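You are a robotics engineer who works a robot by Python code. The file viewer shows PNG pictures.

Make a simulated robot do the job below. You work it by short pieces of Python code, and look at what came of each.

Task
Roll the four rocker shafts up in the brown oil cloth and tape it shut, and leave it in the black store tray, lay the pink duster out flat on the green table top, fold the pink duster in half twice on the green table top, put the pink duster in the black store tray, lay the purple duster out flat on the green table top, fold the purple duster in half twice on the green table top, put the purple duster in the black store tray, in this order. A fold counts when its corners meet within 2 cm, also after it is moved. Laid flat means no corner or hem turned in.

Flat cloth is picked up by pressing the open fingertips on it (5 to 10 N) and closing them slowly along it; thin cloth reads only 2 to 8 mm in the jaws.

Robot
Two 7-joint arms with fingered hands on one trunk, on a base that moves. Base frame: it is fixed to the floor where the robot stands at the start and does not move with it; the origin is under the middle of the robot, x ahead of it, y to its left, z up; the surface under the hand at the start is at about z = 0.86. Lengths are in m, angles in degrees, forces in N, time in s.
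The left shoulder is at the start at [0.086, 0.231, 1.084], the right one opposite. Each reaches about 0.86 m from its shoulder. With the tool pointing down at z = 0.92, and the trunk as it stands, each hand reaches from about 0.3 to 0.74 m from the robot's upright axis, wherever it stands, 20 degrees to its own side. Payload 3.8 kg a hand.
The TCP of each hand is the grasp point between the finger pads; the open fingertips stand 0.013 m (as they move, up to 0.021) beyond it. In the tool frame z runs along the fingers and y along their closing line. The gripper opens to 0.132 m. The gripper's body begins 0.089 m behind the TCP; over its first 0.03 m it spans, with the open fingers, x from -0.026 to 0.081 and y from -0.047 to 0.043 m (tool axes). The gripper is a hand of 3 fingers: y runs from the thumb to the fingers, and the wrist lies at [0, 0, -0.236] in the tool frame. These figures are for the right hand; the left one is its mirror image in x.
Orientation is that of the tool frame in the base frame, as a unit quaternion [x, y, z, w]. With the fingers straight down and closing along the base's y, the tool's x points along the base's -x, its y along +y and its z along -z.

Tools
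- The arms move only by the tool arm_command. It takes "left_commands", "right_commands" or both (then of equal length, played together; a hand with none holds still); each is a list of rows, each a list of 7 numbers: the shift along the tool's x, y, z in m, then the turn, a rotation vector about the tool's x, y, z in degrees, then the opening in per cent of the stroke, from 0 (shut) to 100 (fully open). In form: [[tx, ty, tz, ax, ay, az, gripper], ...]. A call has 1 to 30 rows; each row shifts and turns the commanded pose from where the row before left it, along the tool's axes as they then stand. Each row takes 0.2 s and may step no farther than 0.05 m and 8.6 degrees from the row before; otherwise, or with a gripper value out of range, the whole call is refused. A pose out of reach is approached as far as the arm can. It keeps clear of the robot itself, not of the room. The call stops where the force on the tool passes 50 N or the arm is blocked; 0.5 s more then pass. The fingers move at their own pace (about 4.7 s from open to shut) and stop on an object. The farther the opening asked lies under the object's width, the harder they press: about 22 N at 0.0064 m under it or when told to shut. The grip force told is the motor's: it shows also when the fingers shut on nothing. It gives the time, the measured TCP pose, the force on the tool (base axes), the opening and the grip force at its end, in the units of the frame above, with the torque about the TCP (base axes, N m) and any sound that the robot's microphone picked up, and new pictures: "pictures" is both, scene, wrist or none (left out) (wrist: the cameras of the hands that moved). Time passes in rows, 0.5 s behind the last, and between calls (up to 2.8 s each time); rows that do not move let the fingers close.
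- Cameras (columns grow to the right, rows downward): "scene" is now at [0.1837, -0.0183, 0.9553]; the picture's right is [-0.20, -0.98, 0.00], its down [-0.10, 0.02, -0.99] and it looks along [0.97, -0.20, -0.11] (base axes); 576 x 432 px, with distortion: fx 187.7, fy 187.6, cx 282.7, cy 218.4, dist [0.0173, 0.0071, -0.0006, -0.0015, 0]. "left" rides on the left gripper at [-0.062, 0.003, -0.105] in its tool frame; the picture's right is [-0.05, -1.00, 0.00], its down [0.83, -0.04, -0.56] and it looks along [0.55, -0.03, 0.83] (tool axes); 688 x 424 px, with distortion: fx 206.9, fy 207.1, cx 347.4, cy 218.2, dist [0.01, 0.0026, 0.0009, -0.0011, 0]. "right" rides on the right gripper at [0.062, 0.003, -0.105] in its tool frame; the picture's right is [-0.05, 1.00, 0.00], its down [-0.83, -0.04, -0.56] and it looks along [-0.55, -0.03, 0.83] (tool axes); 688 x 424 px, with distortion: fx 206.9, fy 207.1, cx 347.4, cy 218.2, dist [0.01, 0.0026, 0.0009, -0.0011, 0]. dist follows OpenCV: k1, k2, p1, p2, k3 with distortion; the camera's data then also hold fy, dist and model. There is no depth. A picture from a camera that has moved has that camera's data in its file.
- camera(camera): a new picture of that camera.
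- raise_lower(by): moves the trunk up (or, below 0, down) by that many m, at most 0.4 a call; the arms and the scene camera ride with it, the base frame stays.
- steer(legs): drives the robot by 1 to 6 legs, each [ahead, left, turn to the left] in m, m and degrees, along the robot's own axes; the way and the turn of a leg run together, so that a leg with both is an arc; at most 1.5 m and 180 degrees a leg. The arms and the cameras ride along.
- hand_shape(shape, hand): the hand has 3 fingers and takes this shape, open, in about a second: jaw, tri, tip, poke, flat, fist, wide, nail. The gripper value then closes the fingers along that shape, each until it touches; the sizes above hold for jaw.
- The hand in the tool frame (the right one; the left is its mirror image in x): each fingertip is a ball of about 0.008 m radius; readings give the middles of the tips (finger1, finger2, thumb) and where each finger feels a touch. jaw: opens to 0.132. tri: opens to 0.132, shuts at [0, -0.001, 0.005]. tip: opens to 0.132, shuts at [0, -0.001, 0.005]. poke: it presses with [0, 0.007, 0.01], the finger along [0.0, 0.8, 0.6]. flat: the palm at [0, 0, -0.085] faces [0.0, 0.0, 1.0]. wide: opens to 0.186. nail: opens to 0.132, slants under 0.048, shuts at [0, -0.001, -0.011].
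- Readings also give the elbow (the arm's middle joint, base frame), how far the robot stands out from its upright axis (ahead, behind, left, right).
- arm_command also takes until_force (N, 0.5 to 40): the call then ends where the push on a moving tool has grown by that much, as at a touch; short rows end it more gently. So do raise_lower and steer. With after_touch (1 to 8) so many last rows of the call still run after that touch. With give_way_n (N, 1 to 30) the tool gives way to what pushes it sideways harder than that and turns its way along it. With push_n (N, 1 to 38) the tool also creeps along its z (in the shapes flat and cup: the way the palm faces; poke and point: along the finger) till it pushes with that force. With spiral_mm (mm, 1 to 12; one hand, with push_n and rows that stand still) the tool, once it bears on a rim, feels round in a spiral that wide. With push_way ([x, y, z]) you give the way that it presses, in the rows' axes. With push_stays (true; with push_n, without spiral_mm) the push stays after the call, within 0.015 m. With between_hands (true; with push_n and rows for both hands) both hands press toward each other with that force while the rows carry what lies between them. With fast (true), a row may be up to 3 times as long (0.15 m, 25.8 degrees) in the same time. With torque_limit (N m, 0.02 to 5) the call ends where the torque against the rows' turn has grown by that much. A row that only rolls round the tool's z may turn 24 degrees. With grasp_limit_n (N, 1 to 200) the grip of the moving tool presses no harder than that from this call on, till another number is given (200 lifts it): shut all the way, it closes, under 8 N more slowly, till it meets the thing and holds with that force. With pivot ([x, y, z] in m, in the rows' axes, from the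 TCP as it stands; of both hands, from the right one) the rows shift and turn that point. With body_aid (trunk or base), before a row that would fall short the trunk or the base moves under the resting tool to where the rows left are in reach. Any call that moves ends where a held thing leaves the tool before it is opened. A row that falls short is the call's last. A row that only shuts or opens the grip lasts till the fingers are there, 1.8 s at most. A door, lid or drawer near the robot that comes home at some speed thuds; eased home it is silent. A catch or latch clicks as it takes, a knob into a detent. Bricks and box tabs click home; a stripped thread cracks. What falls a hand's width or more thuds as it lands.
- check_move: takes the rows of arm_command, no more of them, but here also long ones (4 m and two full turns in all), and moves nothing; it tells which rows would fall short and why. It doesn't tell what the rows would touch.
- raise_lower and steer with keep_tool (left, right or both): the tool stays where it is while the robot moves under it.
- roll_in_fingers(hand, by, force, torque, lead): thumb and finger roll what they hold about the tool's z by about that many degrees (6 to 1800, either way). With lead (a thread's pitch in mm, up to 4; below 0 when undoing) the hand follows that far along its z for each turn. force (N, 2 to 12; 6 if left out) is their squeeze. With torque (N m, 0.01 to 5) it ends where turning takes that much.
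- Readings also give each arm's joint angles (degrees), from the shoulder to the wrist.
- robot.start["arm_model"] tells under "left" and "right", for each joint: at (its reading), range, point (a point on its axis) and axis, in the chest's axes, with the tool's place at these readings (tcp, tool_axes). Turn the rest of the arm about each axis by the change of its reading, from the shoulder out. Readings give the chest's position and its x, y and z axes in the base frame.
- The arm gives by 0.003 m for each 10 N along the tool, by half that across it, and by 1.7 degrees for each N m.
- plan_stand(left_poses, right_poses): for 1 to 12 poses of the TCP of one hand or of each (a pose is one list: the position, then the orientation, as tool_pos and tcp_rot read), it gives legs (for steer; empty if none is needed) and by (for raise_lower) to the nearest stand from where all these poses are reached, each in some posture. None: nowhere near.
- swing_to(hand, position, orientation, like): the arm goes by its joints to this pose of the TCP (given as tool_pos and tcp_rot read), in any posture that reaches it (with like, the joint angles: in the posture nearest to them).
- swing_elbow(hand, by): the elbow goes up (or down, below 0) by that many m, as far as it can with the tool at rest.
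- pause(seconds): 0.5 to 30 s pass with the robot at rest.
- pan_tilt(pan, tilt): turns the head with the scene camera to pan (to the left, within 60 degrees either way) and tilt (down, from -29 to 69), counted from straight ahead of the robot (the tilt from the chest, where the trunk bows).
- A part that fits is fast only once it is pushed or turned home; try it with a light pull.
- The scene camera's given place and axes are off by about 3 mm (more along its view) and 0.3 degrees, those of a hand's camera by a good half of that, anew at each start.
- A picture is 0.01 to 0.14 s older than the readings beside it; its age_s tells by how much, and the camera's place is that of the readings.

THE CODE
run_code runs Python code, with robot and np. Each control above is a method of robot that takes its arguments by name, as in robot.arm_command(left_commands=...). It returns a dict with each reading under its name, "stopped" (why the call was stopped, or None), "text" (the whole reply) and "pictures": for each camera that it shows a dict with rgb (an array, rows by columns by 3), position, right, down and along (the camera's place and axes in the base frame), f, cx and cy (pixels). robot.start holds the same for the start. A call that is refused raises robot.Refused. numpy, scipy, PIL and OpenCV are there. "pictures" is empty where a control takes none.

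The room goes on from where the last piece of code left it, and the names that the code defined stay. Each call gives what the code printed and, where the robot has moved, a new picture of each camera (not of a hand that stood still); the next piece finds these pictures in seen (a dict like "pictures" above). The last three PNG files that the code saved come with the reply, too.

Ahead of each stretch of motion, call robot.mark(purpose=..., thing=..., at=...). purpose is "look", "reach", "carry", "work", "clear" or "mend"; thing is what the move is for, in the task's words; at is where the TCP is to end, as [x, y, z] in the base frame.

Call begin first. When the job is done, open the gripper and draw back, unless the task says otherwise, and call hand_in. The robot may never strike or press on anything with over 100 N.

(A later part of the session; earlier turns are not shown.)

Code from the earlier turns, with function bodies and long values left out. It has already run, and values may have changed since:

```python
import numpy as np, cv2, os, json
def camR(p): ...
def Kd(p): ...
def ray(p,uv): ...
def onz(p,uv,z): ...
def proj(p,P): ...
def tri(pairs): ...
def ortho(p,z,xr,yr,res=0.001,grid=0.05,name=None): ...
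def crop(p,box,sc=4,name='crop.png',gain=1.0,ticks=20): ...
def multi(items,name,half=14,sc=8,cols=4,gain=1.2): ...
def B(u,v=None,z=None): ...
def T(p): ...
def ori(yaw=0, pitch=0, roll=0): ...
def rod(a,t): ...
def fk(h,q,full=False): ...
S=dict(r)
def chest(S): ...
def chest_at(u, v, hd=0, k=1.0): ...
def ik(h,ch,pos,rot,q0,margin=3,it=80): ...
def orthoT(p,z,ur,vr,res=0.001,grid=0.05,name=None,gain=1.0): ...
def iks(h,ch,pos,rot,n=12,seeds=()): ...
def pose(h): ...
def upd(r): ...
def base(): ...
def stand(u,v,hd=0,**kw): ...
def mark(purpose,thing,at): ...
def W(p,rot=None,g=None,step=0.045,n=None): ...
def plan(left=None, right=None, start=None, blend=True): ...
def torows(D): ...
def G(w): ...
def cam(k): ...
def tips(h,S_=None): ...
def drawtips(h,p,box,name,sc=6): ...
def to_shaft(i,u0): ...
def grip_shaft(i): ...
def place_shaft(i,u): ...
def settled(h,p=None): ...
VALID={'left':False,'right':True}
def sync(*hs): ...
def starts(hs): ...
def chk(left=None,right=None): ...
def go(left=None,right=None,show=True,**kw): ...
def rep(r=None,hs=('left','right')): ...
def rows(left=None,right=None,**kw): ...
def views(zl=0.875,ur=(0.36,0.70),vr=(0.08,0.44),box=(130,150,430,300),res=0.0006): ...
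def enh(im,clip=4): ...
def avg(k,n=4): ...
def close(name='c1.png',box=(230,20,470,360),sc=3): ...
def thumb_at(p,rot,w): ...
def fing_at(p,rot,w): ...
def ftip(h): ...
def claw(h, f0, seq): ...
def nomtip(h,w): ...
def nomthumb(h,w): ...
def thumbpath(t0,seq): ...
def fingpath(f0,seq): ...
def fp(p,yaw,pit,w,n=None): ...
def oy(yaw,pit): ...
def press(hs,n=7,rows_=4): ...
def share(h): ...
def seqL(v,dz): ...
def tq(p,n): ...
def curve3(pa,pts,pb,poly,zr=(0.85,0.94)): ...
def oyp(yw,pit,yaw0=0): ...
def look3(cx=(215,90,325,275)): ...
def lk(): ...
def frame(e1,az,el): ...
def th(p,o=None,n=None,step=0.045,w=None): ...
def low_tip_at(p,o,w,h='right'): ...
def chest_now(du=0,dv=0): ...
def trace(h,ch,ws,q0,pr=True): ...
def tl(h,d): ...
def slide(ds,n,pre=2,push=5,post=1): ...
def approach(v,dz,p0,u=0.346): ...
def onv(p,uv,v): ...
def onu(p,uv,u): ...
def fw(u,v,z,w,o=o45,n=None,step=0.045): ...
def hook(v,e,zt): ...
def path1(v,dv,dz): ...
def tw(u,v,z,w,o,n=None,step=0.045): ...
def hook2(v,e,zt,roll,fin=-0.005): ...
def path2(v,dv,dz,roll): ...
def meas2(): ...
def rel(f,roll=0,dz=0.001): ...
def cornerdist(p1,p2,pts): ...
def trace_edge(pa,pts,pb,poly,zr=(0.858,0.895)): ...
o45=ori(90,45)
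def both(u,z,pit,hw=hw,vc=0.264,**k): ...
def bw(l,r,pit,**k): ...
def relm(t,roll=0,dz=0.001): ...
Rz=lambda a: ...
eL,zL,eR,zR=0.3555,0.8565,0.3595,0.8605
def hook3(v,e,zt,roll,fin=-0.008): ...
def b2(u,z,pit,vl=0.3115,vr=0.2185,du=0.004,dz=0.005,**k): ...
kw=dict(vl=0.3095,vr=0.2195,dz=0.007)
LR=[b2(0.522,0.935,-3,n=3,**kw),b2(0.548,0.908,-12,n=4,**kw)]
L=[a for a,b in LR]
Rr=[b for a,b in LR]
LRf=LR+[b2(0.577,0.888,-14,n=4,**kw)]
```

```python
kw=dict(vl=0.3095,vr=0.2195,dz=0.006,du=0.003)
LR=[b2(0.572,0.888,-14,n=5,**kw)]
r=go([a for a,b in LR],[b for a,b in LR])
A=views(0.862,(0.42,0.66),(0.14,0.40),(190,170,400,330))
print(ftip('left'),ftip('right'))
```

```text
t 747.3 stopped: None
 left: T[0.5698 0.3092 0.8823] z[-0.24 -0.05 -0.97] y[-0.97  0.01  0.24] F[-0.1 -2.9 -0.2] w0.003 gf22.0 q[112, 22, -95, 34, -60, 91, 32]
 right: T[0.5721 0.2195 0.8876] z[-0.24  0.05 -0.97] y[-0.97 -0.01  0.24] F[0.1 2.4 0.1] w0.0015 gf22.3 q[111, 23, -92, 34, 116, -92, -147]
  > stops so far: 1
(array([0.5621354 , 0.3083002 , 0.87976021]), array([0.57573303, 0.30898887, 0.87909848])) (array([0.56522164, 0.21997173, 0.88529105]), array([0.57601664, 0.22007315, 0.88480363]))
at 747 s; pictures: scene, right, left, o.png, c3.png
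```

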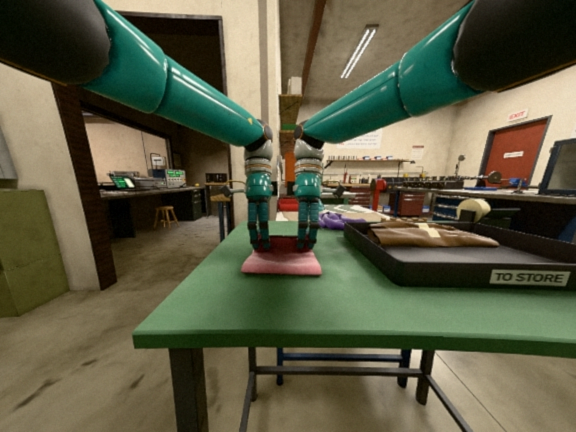

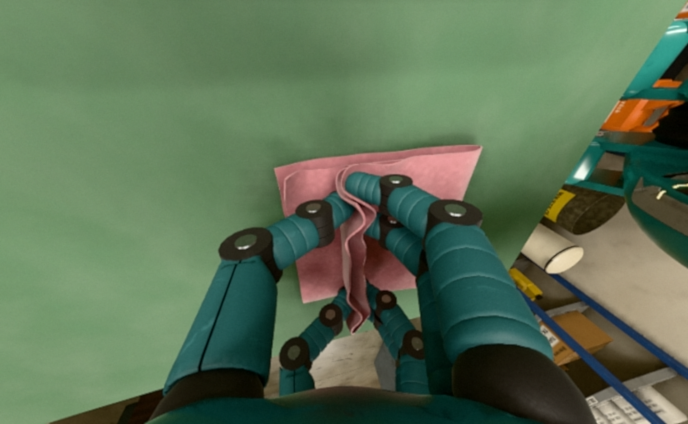

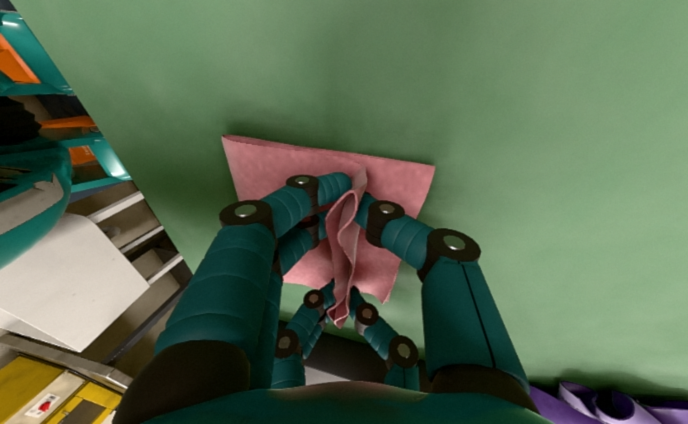

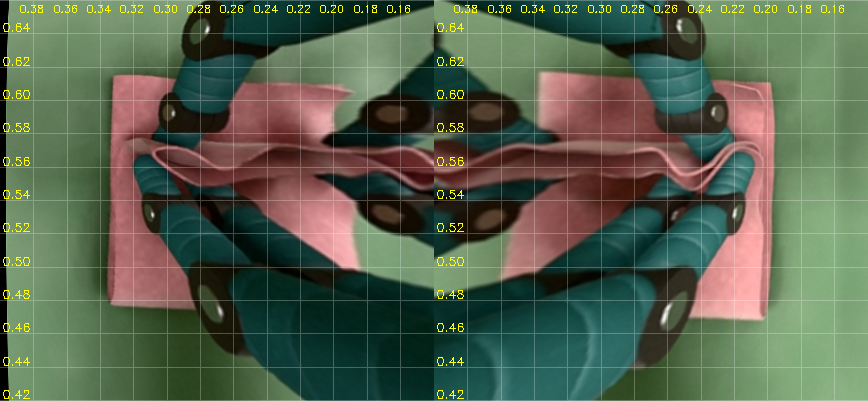

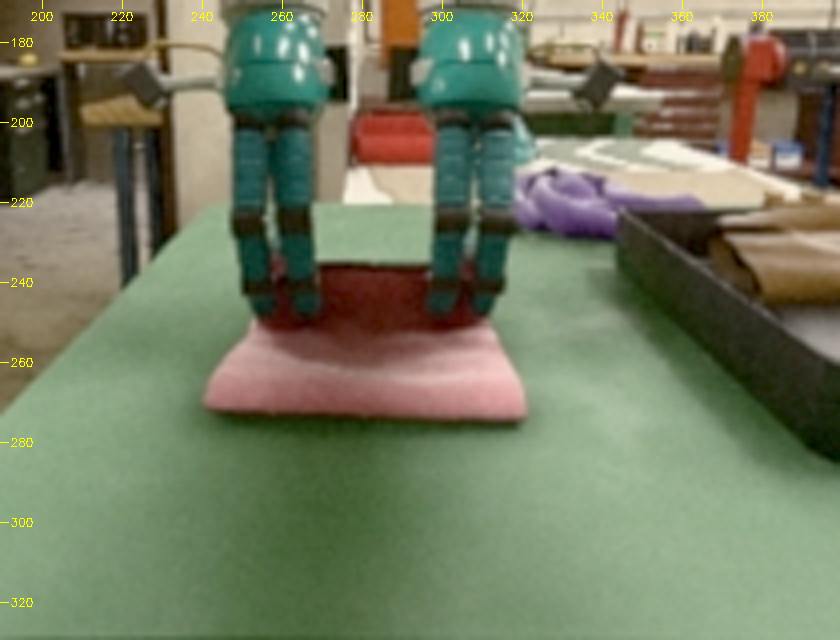

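```python
fL=ftip('left')[0]+[0.002,0,0];fR=ftip('right')[0]+[0.003,0,0]
L=rel(fL,-3);Rr=rel(fR,3)
mark('clear','pink duster',(0.59,0.22,0.89))
if chk(L,Rr):
    r=go(L,Rr)
    A=views(0.864,(0.42,0.66),(0.14,0.40),(190,170,400,330))
    crop(A['right'],(290,140,420,260),7,'c1.png',1.2,10)
```

```text
9 ['every row is in reach']
t 749.6 stopped: None
 left: T[0.5938 0.3085 0.8853] z[-0.04 -0.05 -1.  ] y[-1.    0.01  0.04] F[ 0.2 -0.3 -0.3] w0.0459 gf0.0 q[114, 29, -97, 50, -66, 78, 41]
 right: T[0.5974 0.2194 0.8904] z[-0.03  0.05 -1.  ] y[-1.   -0.    0.03] F[ 0.4 -0.9  0.2] w0.0462 gf0.1 q[114, 30, -95, 50, 112, -79, -138]
  > stops so far: 1
at 750 s; pictures: scene, right, left, o.png, c3.png, c1.png
```

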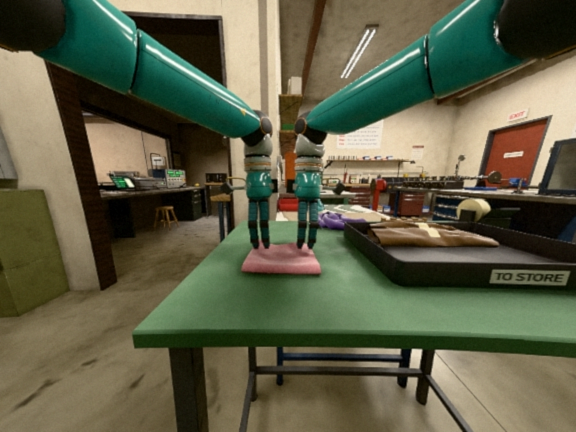

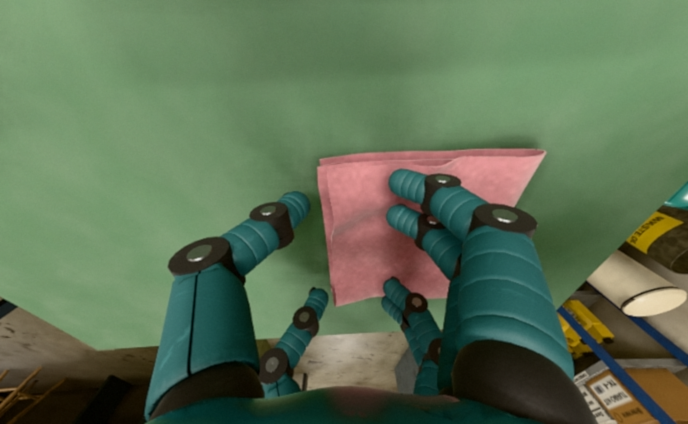

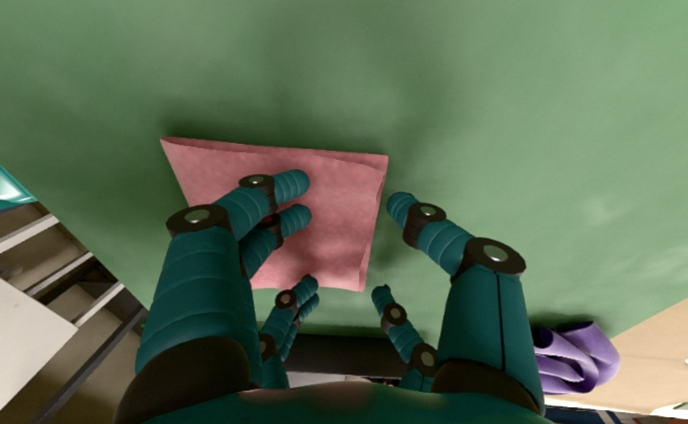

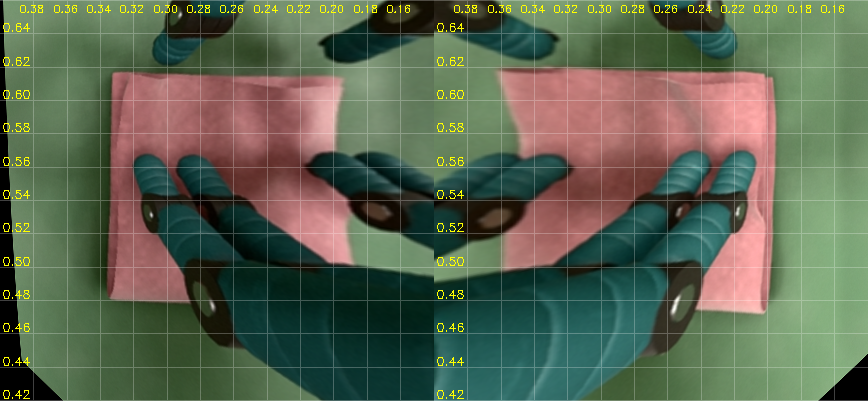

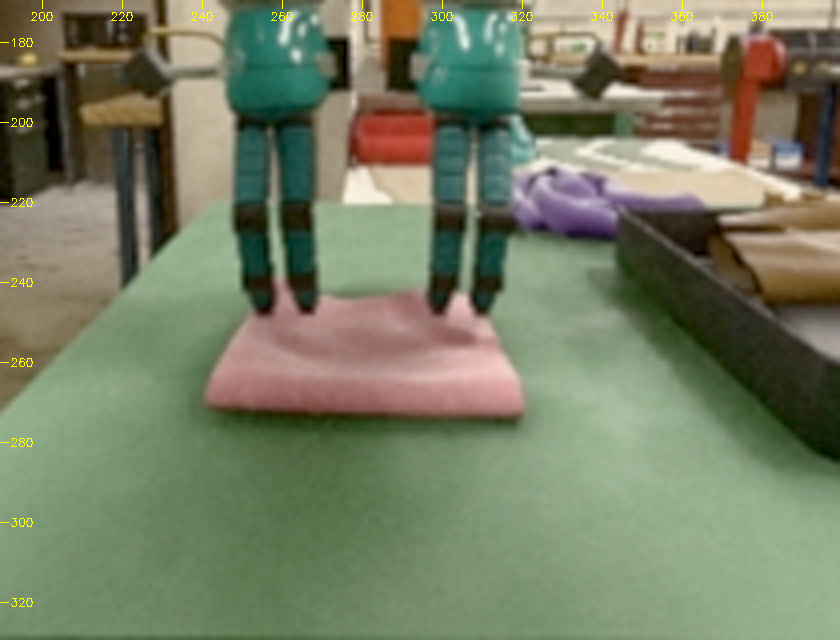

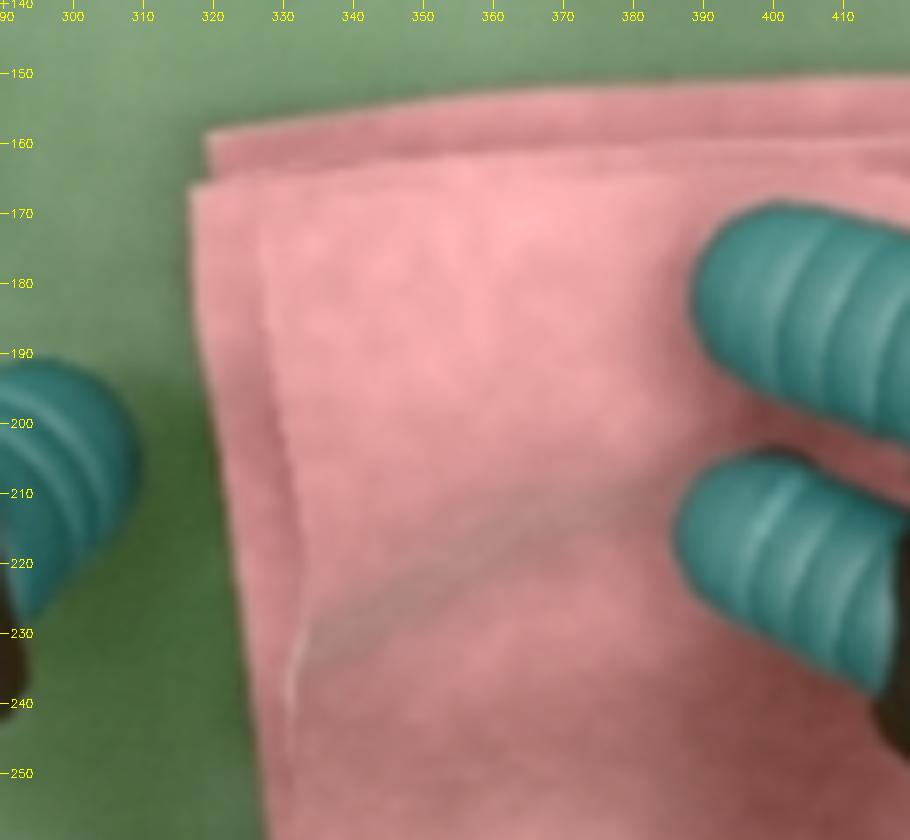

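```python
sync('left','right')
L=[W((0.594,0.312,0.915),None,None,n=2),W((0.56,0.42,0.99),ori(90,15),G(0.066))]
Rr=[W((0.597,0.219,0.92),None,None,n=2),W((0.625,0.225,0.935),ori(90,6),G(0.085))]
mark('clear','pink duster',(0.625,0.225,0.935))
if chk(L,Rr):
    r=go(L,Rr)
    r=stand(-0.115,0.264);VALID['left']=VALID['right']=False;sync('left','right')
    print(pose('left')[0],pose('right')[0])
    A=views(0.866,(0.42,0.66),(0.14,0.40),(190,170,400,330))
```

```text
6 ['every row is in reach']
t 751.3 stopped: None
 left: T[0.5581 0.4194 0.9894] z[ 0.26 -0.   -0.97] y[-0.97 -0.   -0.26] F[ 0.6 -0.5 -0.4] w0.0648 gf0.0 q[128, 60, -102, 94, -79, 68, 58]
 right: T[0.6255 0.2255 0.9348] z[ 0.1 -0.  -1. ] y[-1.  -0.  -0.1] F[ 0.1 -0.8  0.1] w0.0818 gf0.0 q[118, 28, -95, 48, 107, -79, -137]
  > stops so far: 1
base (array([-0.1153,  0.2609]), np.float64(0.6))
[0.46442248 0.41990034 0.9897    ] [0.53153716 0.22554523 0.9364    ]
at 753 s; pictures: scene, right, left, o.png, c3.png
```

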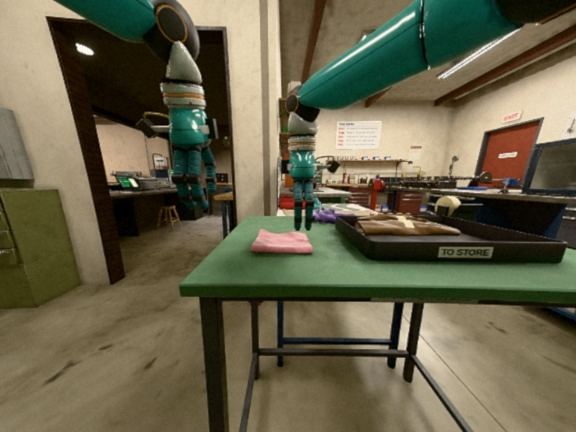

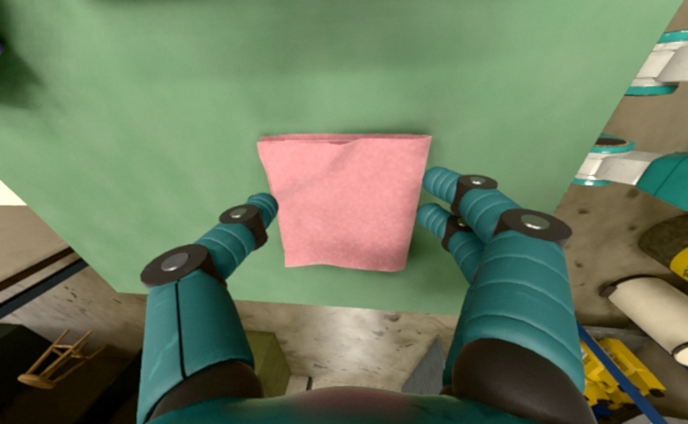

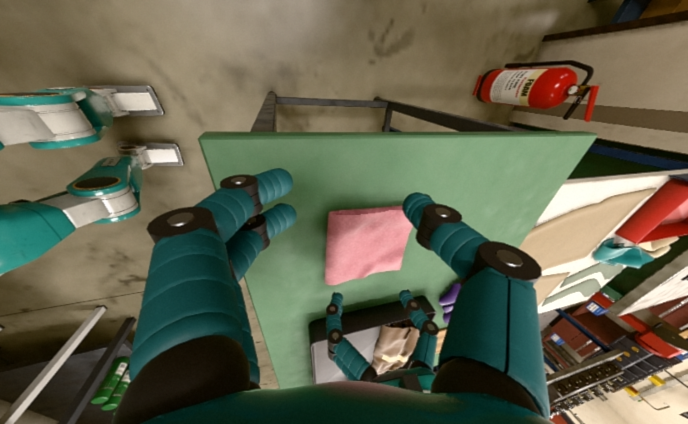

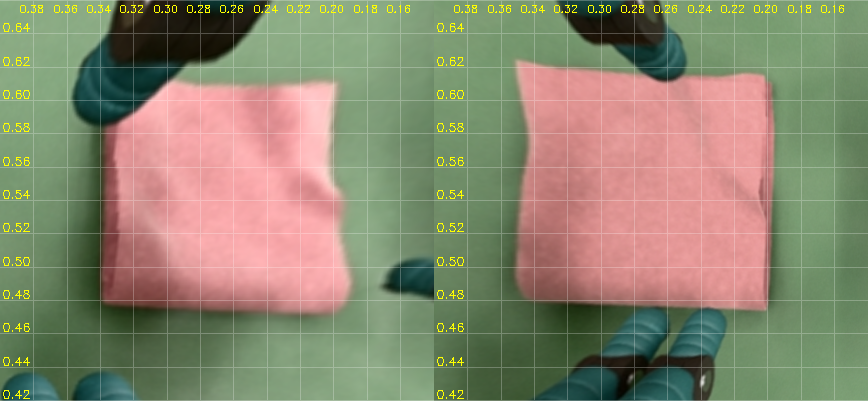

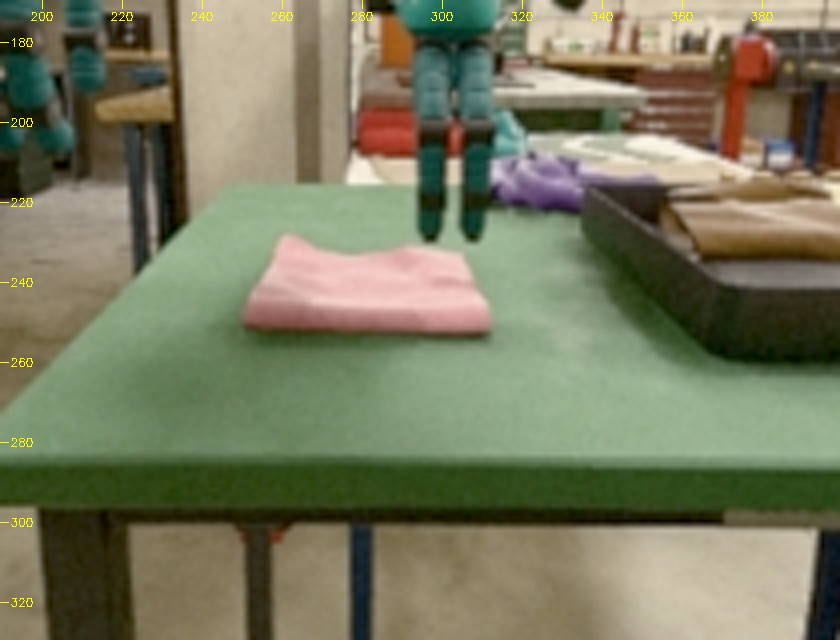

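```python
l=avg('left',4);q=avg('right',4);p=avg('scene',4)
crop(l,(315,195,420,290),9,'c1.png',1.2,10);crop(q,(250,120,440,285),5,'c2.png',1.2,10);crop(p,(240,215,325,260),12,'c3.png',1.2,5)
```

```text
at 753 s; pictures: c1.png, c2.png, c3.png
```

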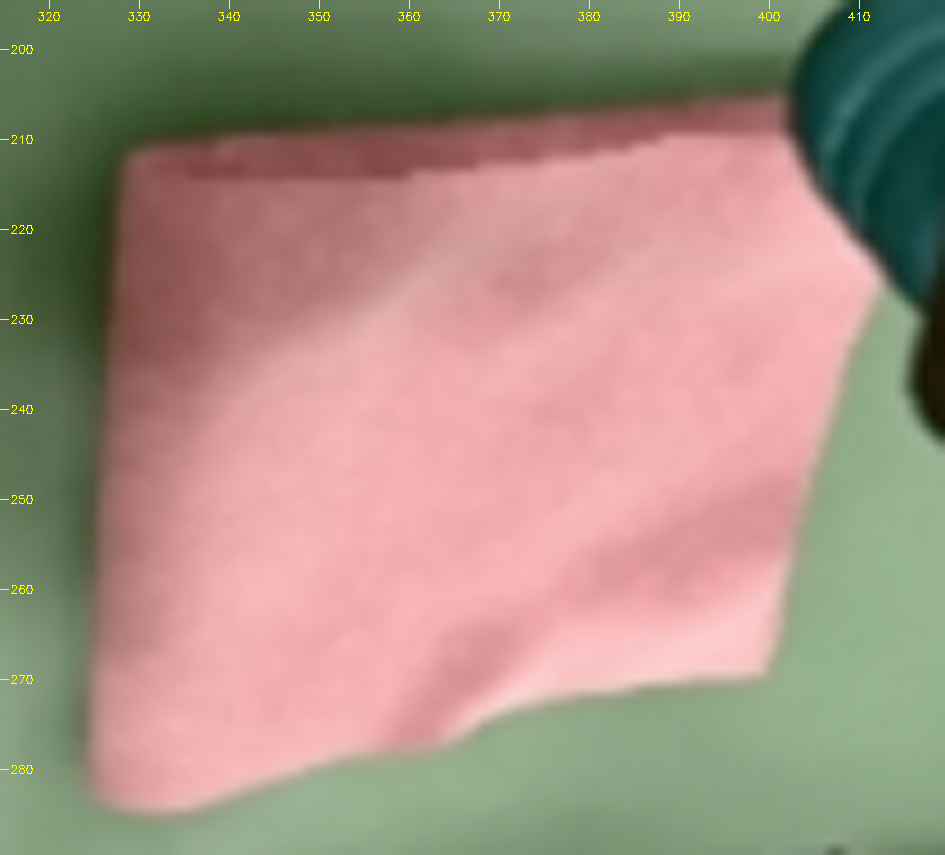

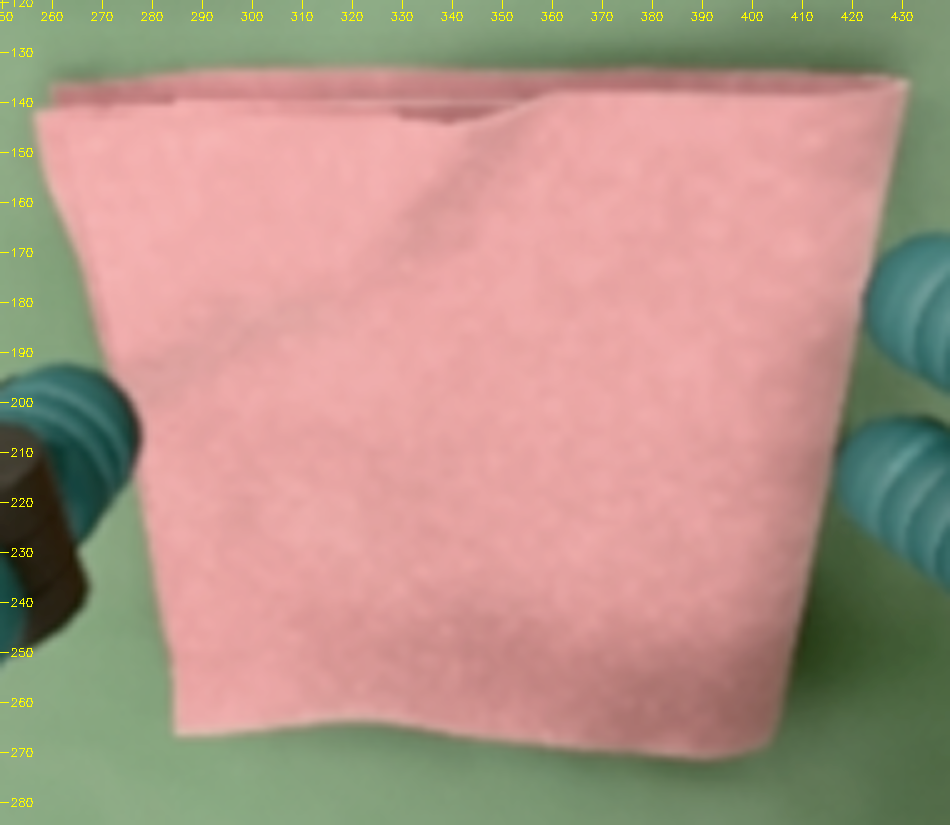

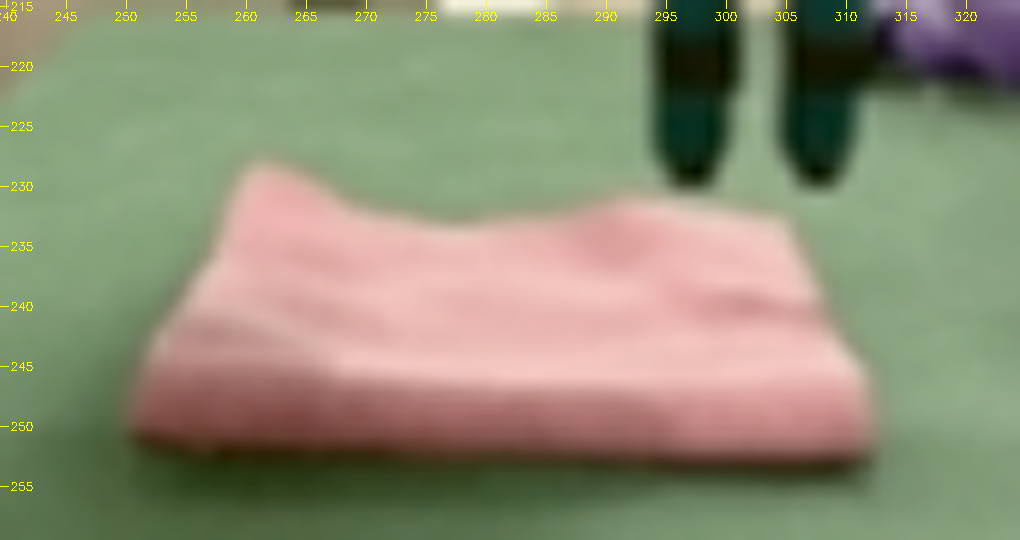

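```python
sync('right')
oR=ori(90,0)
Rr=[W((0.548,0.266,0.905),ori(88,0),G(0.07),n=3),W((0.550,0.268,0.884),ori(88,0),G(0.07),n=3)]
mark('reach','pink duster',(0.550,0.268,0.879))
if chk(None,Rr):
    r=go(None,Rr);F0=np.array(S['right_contact_force']);T0=np.array(S['right_wrist_torque'])
    r=press(['right'],4,5);print(T(tips('right')),np.array(S['right_contact_force'])-F0,T(np.array(S['right_wrist_torque'])-T0))
```

```text
6 ['right hand would fall short: row 3, 6 (row 3: the arm is stretched; short by 0.018 m and 2.0 degrees; the last pose is in reach with the trunk moved by -0.1 m; with body_aid the robot looks for a place from which the rows are in reach)']
at 753 s; pictures: scene
```

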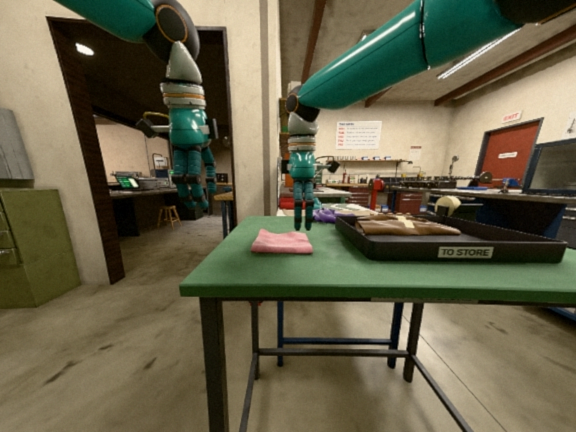

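```python
Rr=[W((0.527,0.262,0.905),ori(88,1),G(0.036),n=4),W((0.527,0.266,0.885),ori(88,0),G(0.036),n=3)]
mark('reach','pink duster',(0.527,0.266,0.879))
if chk(None,Rr):
    r=go(None,Rr);F0=np.array(S['right_contact_force']);T0=np.array(S['right_wrist_torque'])
    r=press(['right'],4,5);print(T(tips('right')),np.array(S['right_contact_force'])-F0,T(np.array(S['right_wrist_torque'])-T0))
```

```text
7 ['every row is in reach']
t 754.6 stopped: None
 right: T[0.5273 0.2658 0.884 ] z[-0. -0. -1.] y[-1.    0.04  0.  ] F[ 0.4 -0.7  0.2] w0.0363 gf0.0 q[113, 8, -93, 15, 109, -85, -148]
  > stops so far: 1
t 755.9 stopped: None
 right: T[0.527  0.2656 0.877 ] z[-0. -0. -1.] y[-1.    0.04  0.  ] F[ 0.6 -0.4  2.9] w0.0363 gf0.0 q[112, 8, -93, 15, 108, -85, -148]
  > stops so far: 1
[[0.50163464 0.25431147 0.87155027]
 [0.50076442 0.27866233 0.87141476]
 [0.55377713 0.26482958 0.87346586]] [0.2 0.3 2.7] [-0.02016684  0.05738727 -0.02      ]
at 756 s; pictures: scene, right
```

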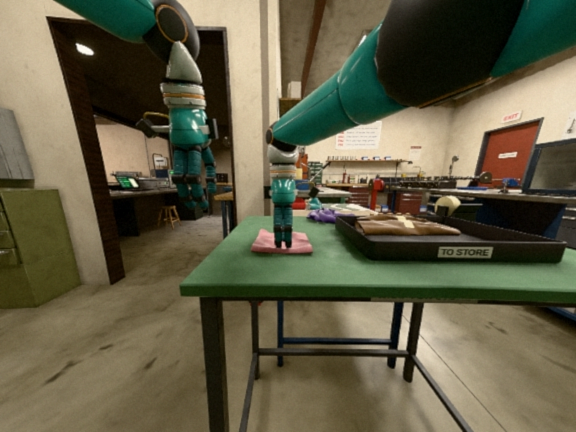

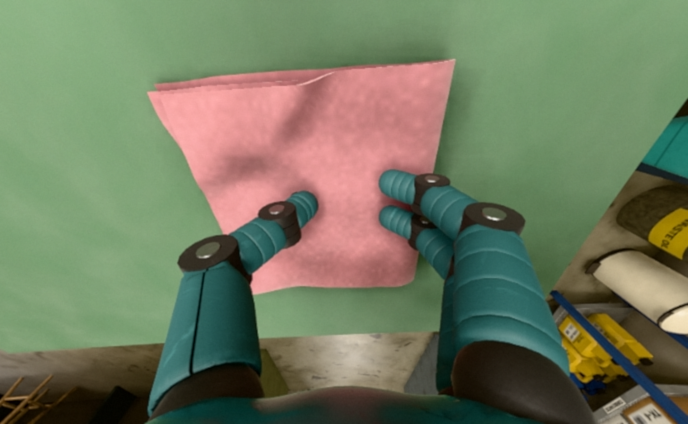

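```python
sync('right');p0,q0=pose('right')
Rr=[W(None,None,None,n=1),W((0.412,0.232,p0[2]),ori(90.5,-1.5),None,n=12),W((0.384,0.225,p0[2]+0.001),ori(90.5,-7),None,n=5),W(None,None,None,n=1)]
mark('carry','pink duster',(0.384,0.225,0.879))
if chk(None,Rr):
    r=go(None,Rr,push_n=4)
    A=views(0.866,(0.30,0.54),(0.10,0.36),(190,190,400,330));print(T(tips('right')))
```

```text
19 ['every row is in reach']
t 760.2 stopped: None
 right: T[0.3846 0.225  0.8788] z[-0.12  0.   -0.99] y[-0.99 -0.01  0.12] F[0.6 0.  3.1] w0.0289 gf0.8 q[112, 40, -91, 84, 106, -79, -116]
  > stops so far: 1
[[0.36400308 0.21290334 0.87622207]
 [0.3637758  0.23669268 0.87797018]
 [0.40485636 0.22510088 0.87351847]]
at 760 s; pictures: scene, right, o.png, c3.png
```

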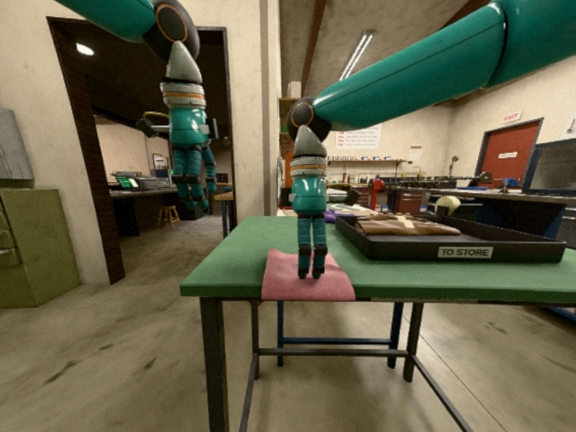

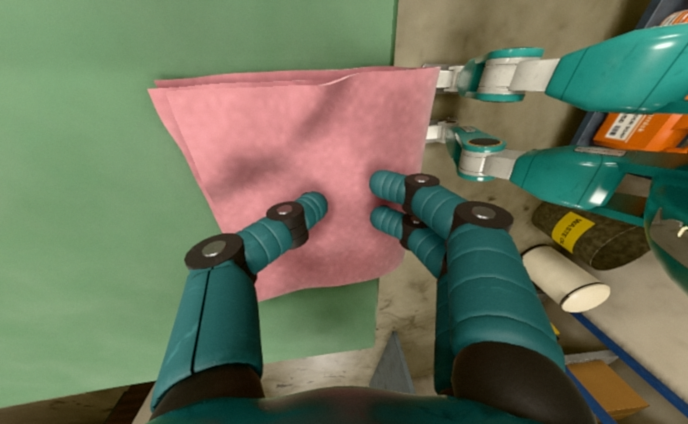

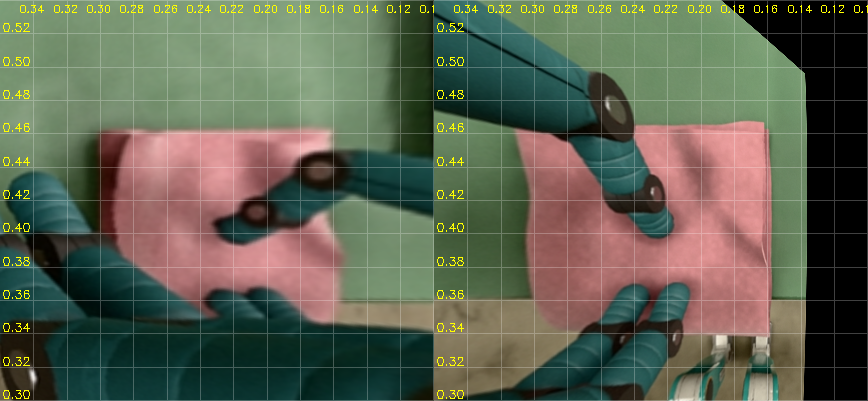

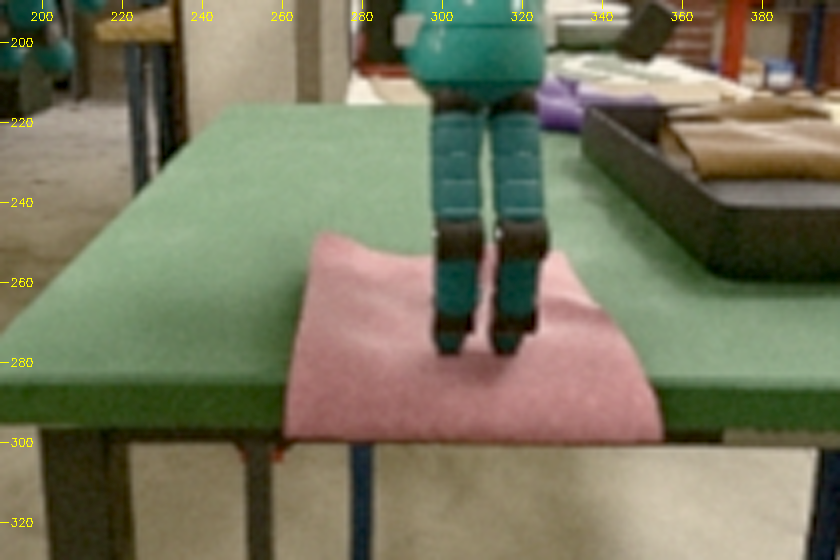

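```python
sync('right');p0,q0=pose('right')
Rr=[W(p0+[0,0,0.025],None,G(0.045),n=3),fw(0.335,0.228,zR+0.045,0.066,ori(90,25)),fw(eR-0.046,0.228,zR+0.015,0.066,o45)]
mark('reach','pink duster',(0.355,0.228,0.88))
if chk(None,Rr):
    r=go(None,Rr)
    A=views(0.866,(0.30,0.54),(0.10,0.36),(190,190,400,330))
    crop(A['right'],(240,60,460,300),4,'c1.png',1.2,20)
```

```text
10 ['every row is in reach']
t 762.7 stopped: None
 right: T[0.3393 0.2271 0.9071] z[ 0.71 -0.   -0.71] y[-0.71 -0.   -0.71] F[ 0.8 -1.   0.1] w0.0651 gf0.1 q[121, 40, -104, 132, 45, -87, -51]
  > stops so far: 1
at 763 s; pictures: scene, right, o.png, c3.png, c1.png
```

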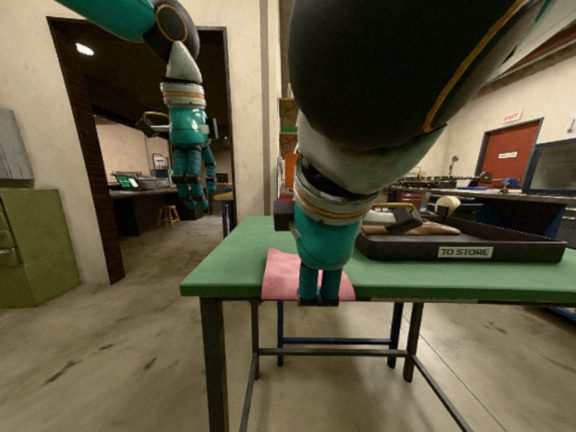

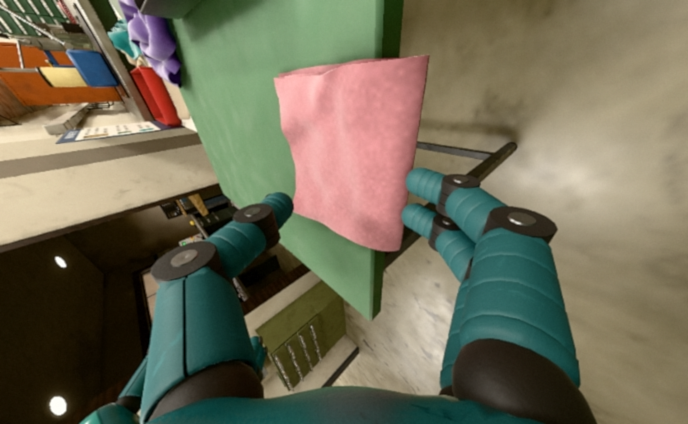

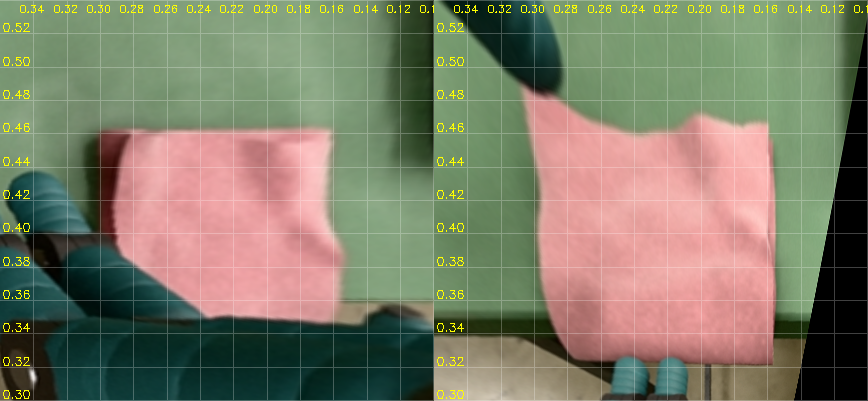

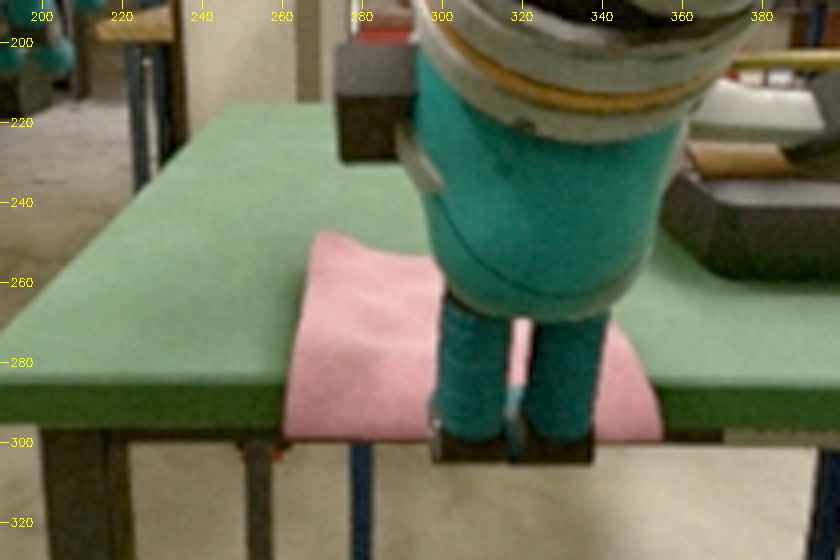

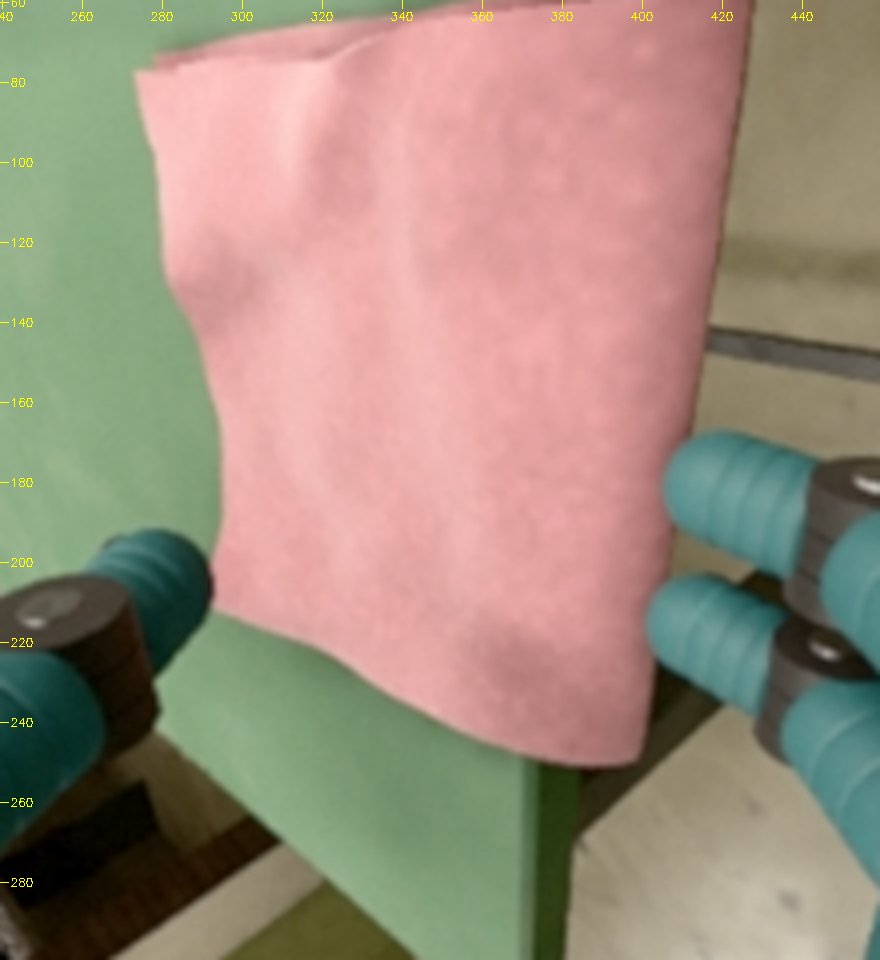

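```python
v=0.228
Rr=[fw(eR-0.046,v,zR-0.018,0.066,o45,n=2),fw(eR-0.028,v,zR-0.041,0.066,o45,n=2),fw(eR-0.011,v,zR-0.036,0.060,o45,n=2),
    fw(eR-0.011,v,zR-0.006,0.033,o45,n=5),fw(eR-0.009,v,zR+0.006,0.008,o45,n=4),W(None,None,0,n=3)]
if chk(None,Rr):
    r=go(None,Rr)
    q=avg('right',2);crop(q,(220,40,460,300),4,'c1.png',1.2,20)
    crop(cam('scene'),(220,200,400,330),5,'c3.png',1.4,20)
```

```text
18 ['every row is in reach']
t 767.4 stopped: None
 right: T[0.3553 0.2271 0.8769] z[ 0.71 -0.   -0.71] y[-0.71 -0.   -0.71] F[ 0.9 -1.   0.6] w0.0 gf22.8 q[117, 38, -107, 128, 41, -84, -52]
  > stops so far: 1
at 767 s; pictures: scene, right, c1.png, c3.png
```

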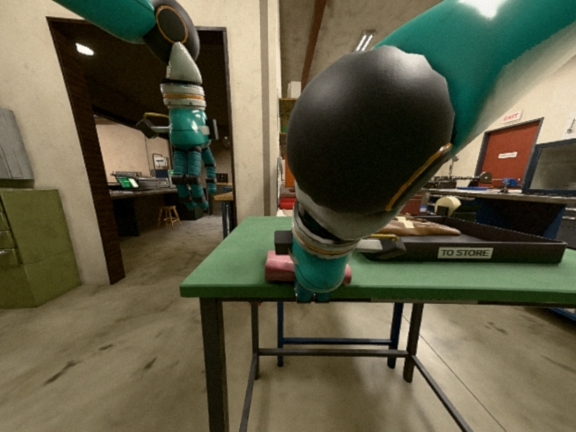

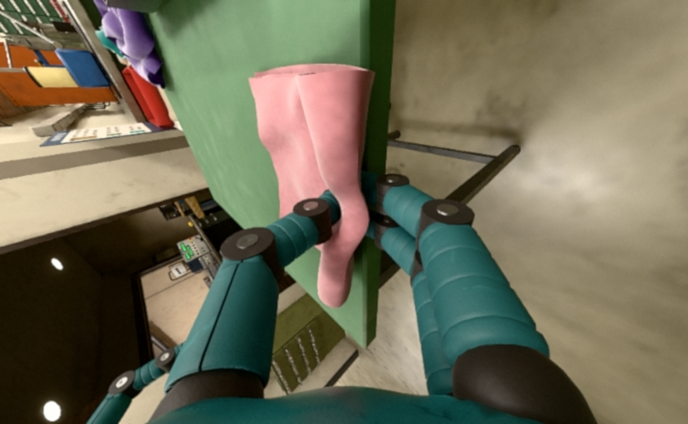

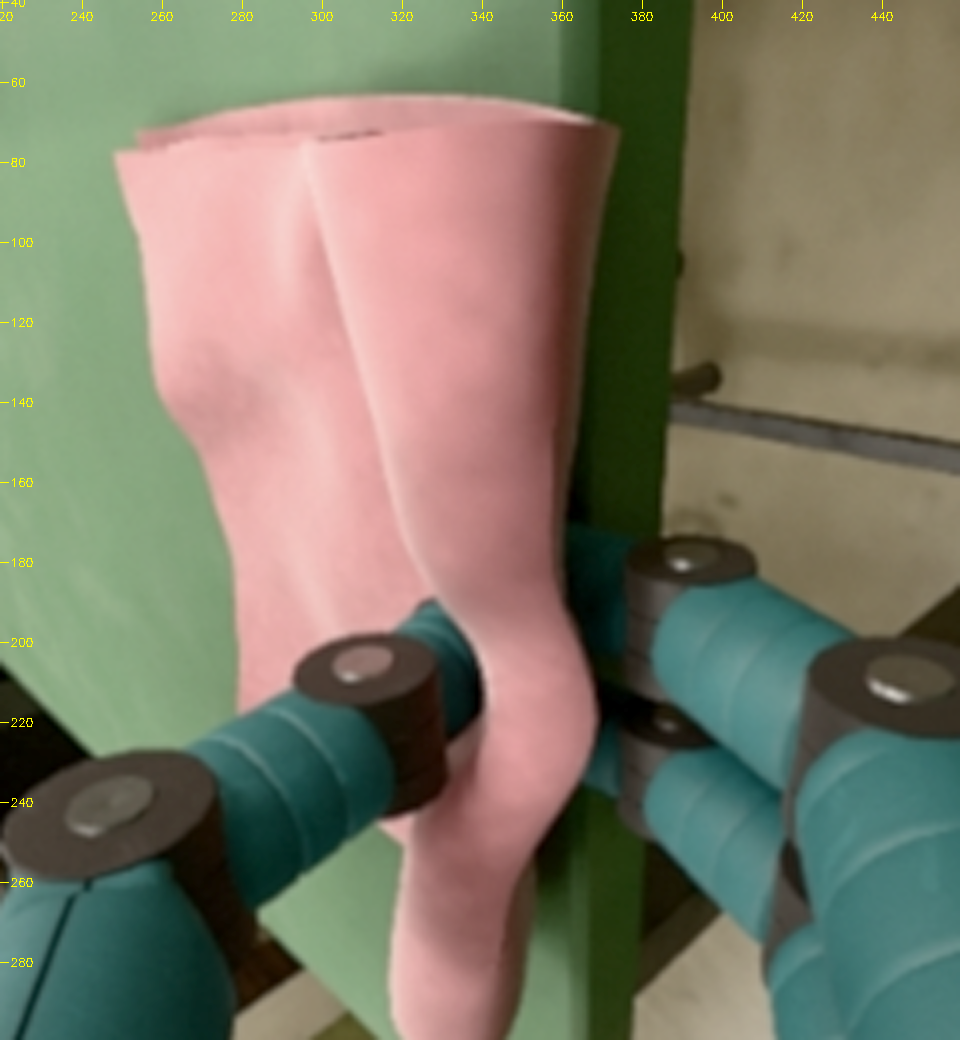

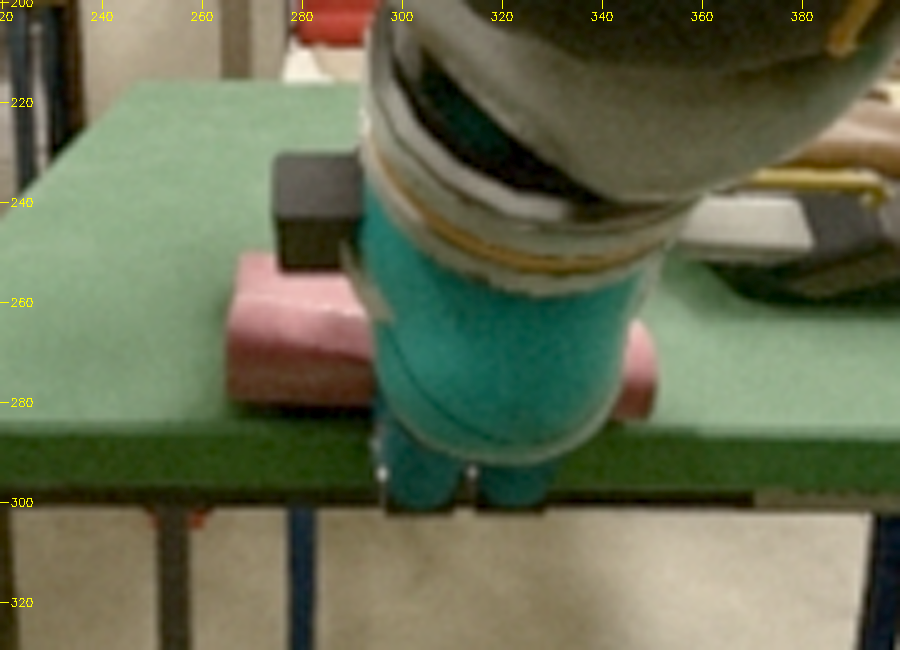

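```python
mark('carry','pink duster',(0.53,-0.125,0.897))
Rr=[W((0.372,0.227,0.915),ori(90,42),None,n=3),W((0.41,0.22,0.985),ori(90,35),None,step=0.025),W((0.425,0.16,1.06),oy(-25,30),None,step=0.03)]
if chk(None,Rr):
    r=go(None,Rr)
    q=avg('right',2);crop(q,(200,20,500,330),3,'c1.png',1.2,20)
    crop(cam('scene'),(240,130,420,300),5,'c3.png',1.4,20)
poses=[list(B(*p))+list(o.as_quat()) for p,o in [((0.53,-0.31,1.0),oy(-90,35)),((0.53,-0.11,0.895),oy(-90,40))]]
print(robot.plan_stand(right_poses=poses)['text'][:600])
```

```text
11 ['every row is in reach']
t 770.1 stopped: None
 right: T[0.4247 0.1598 1.0578] z[ 0.45 -0.22 -0.87] y[-0.79  0.36 -0.5 ] F[ 0.4 -0.7 -0.5] w0.0 gf22.4 q[134, 53, -95, 105, 88, -85, -76]
  > stops so far: 1
legs: [[0.15, 0.0, 0.0]]
by: 0.0
at 772 s; pictures: scene, right, c1.png, c3.png
```

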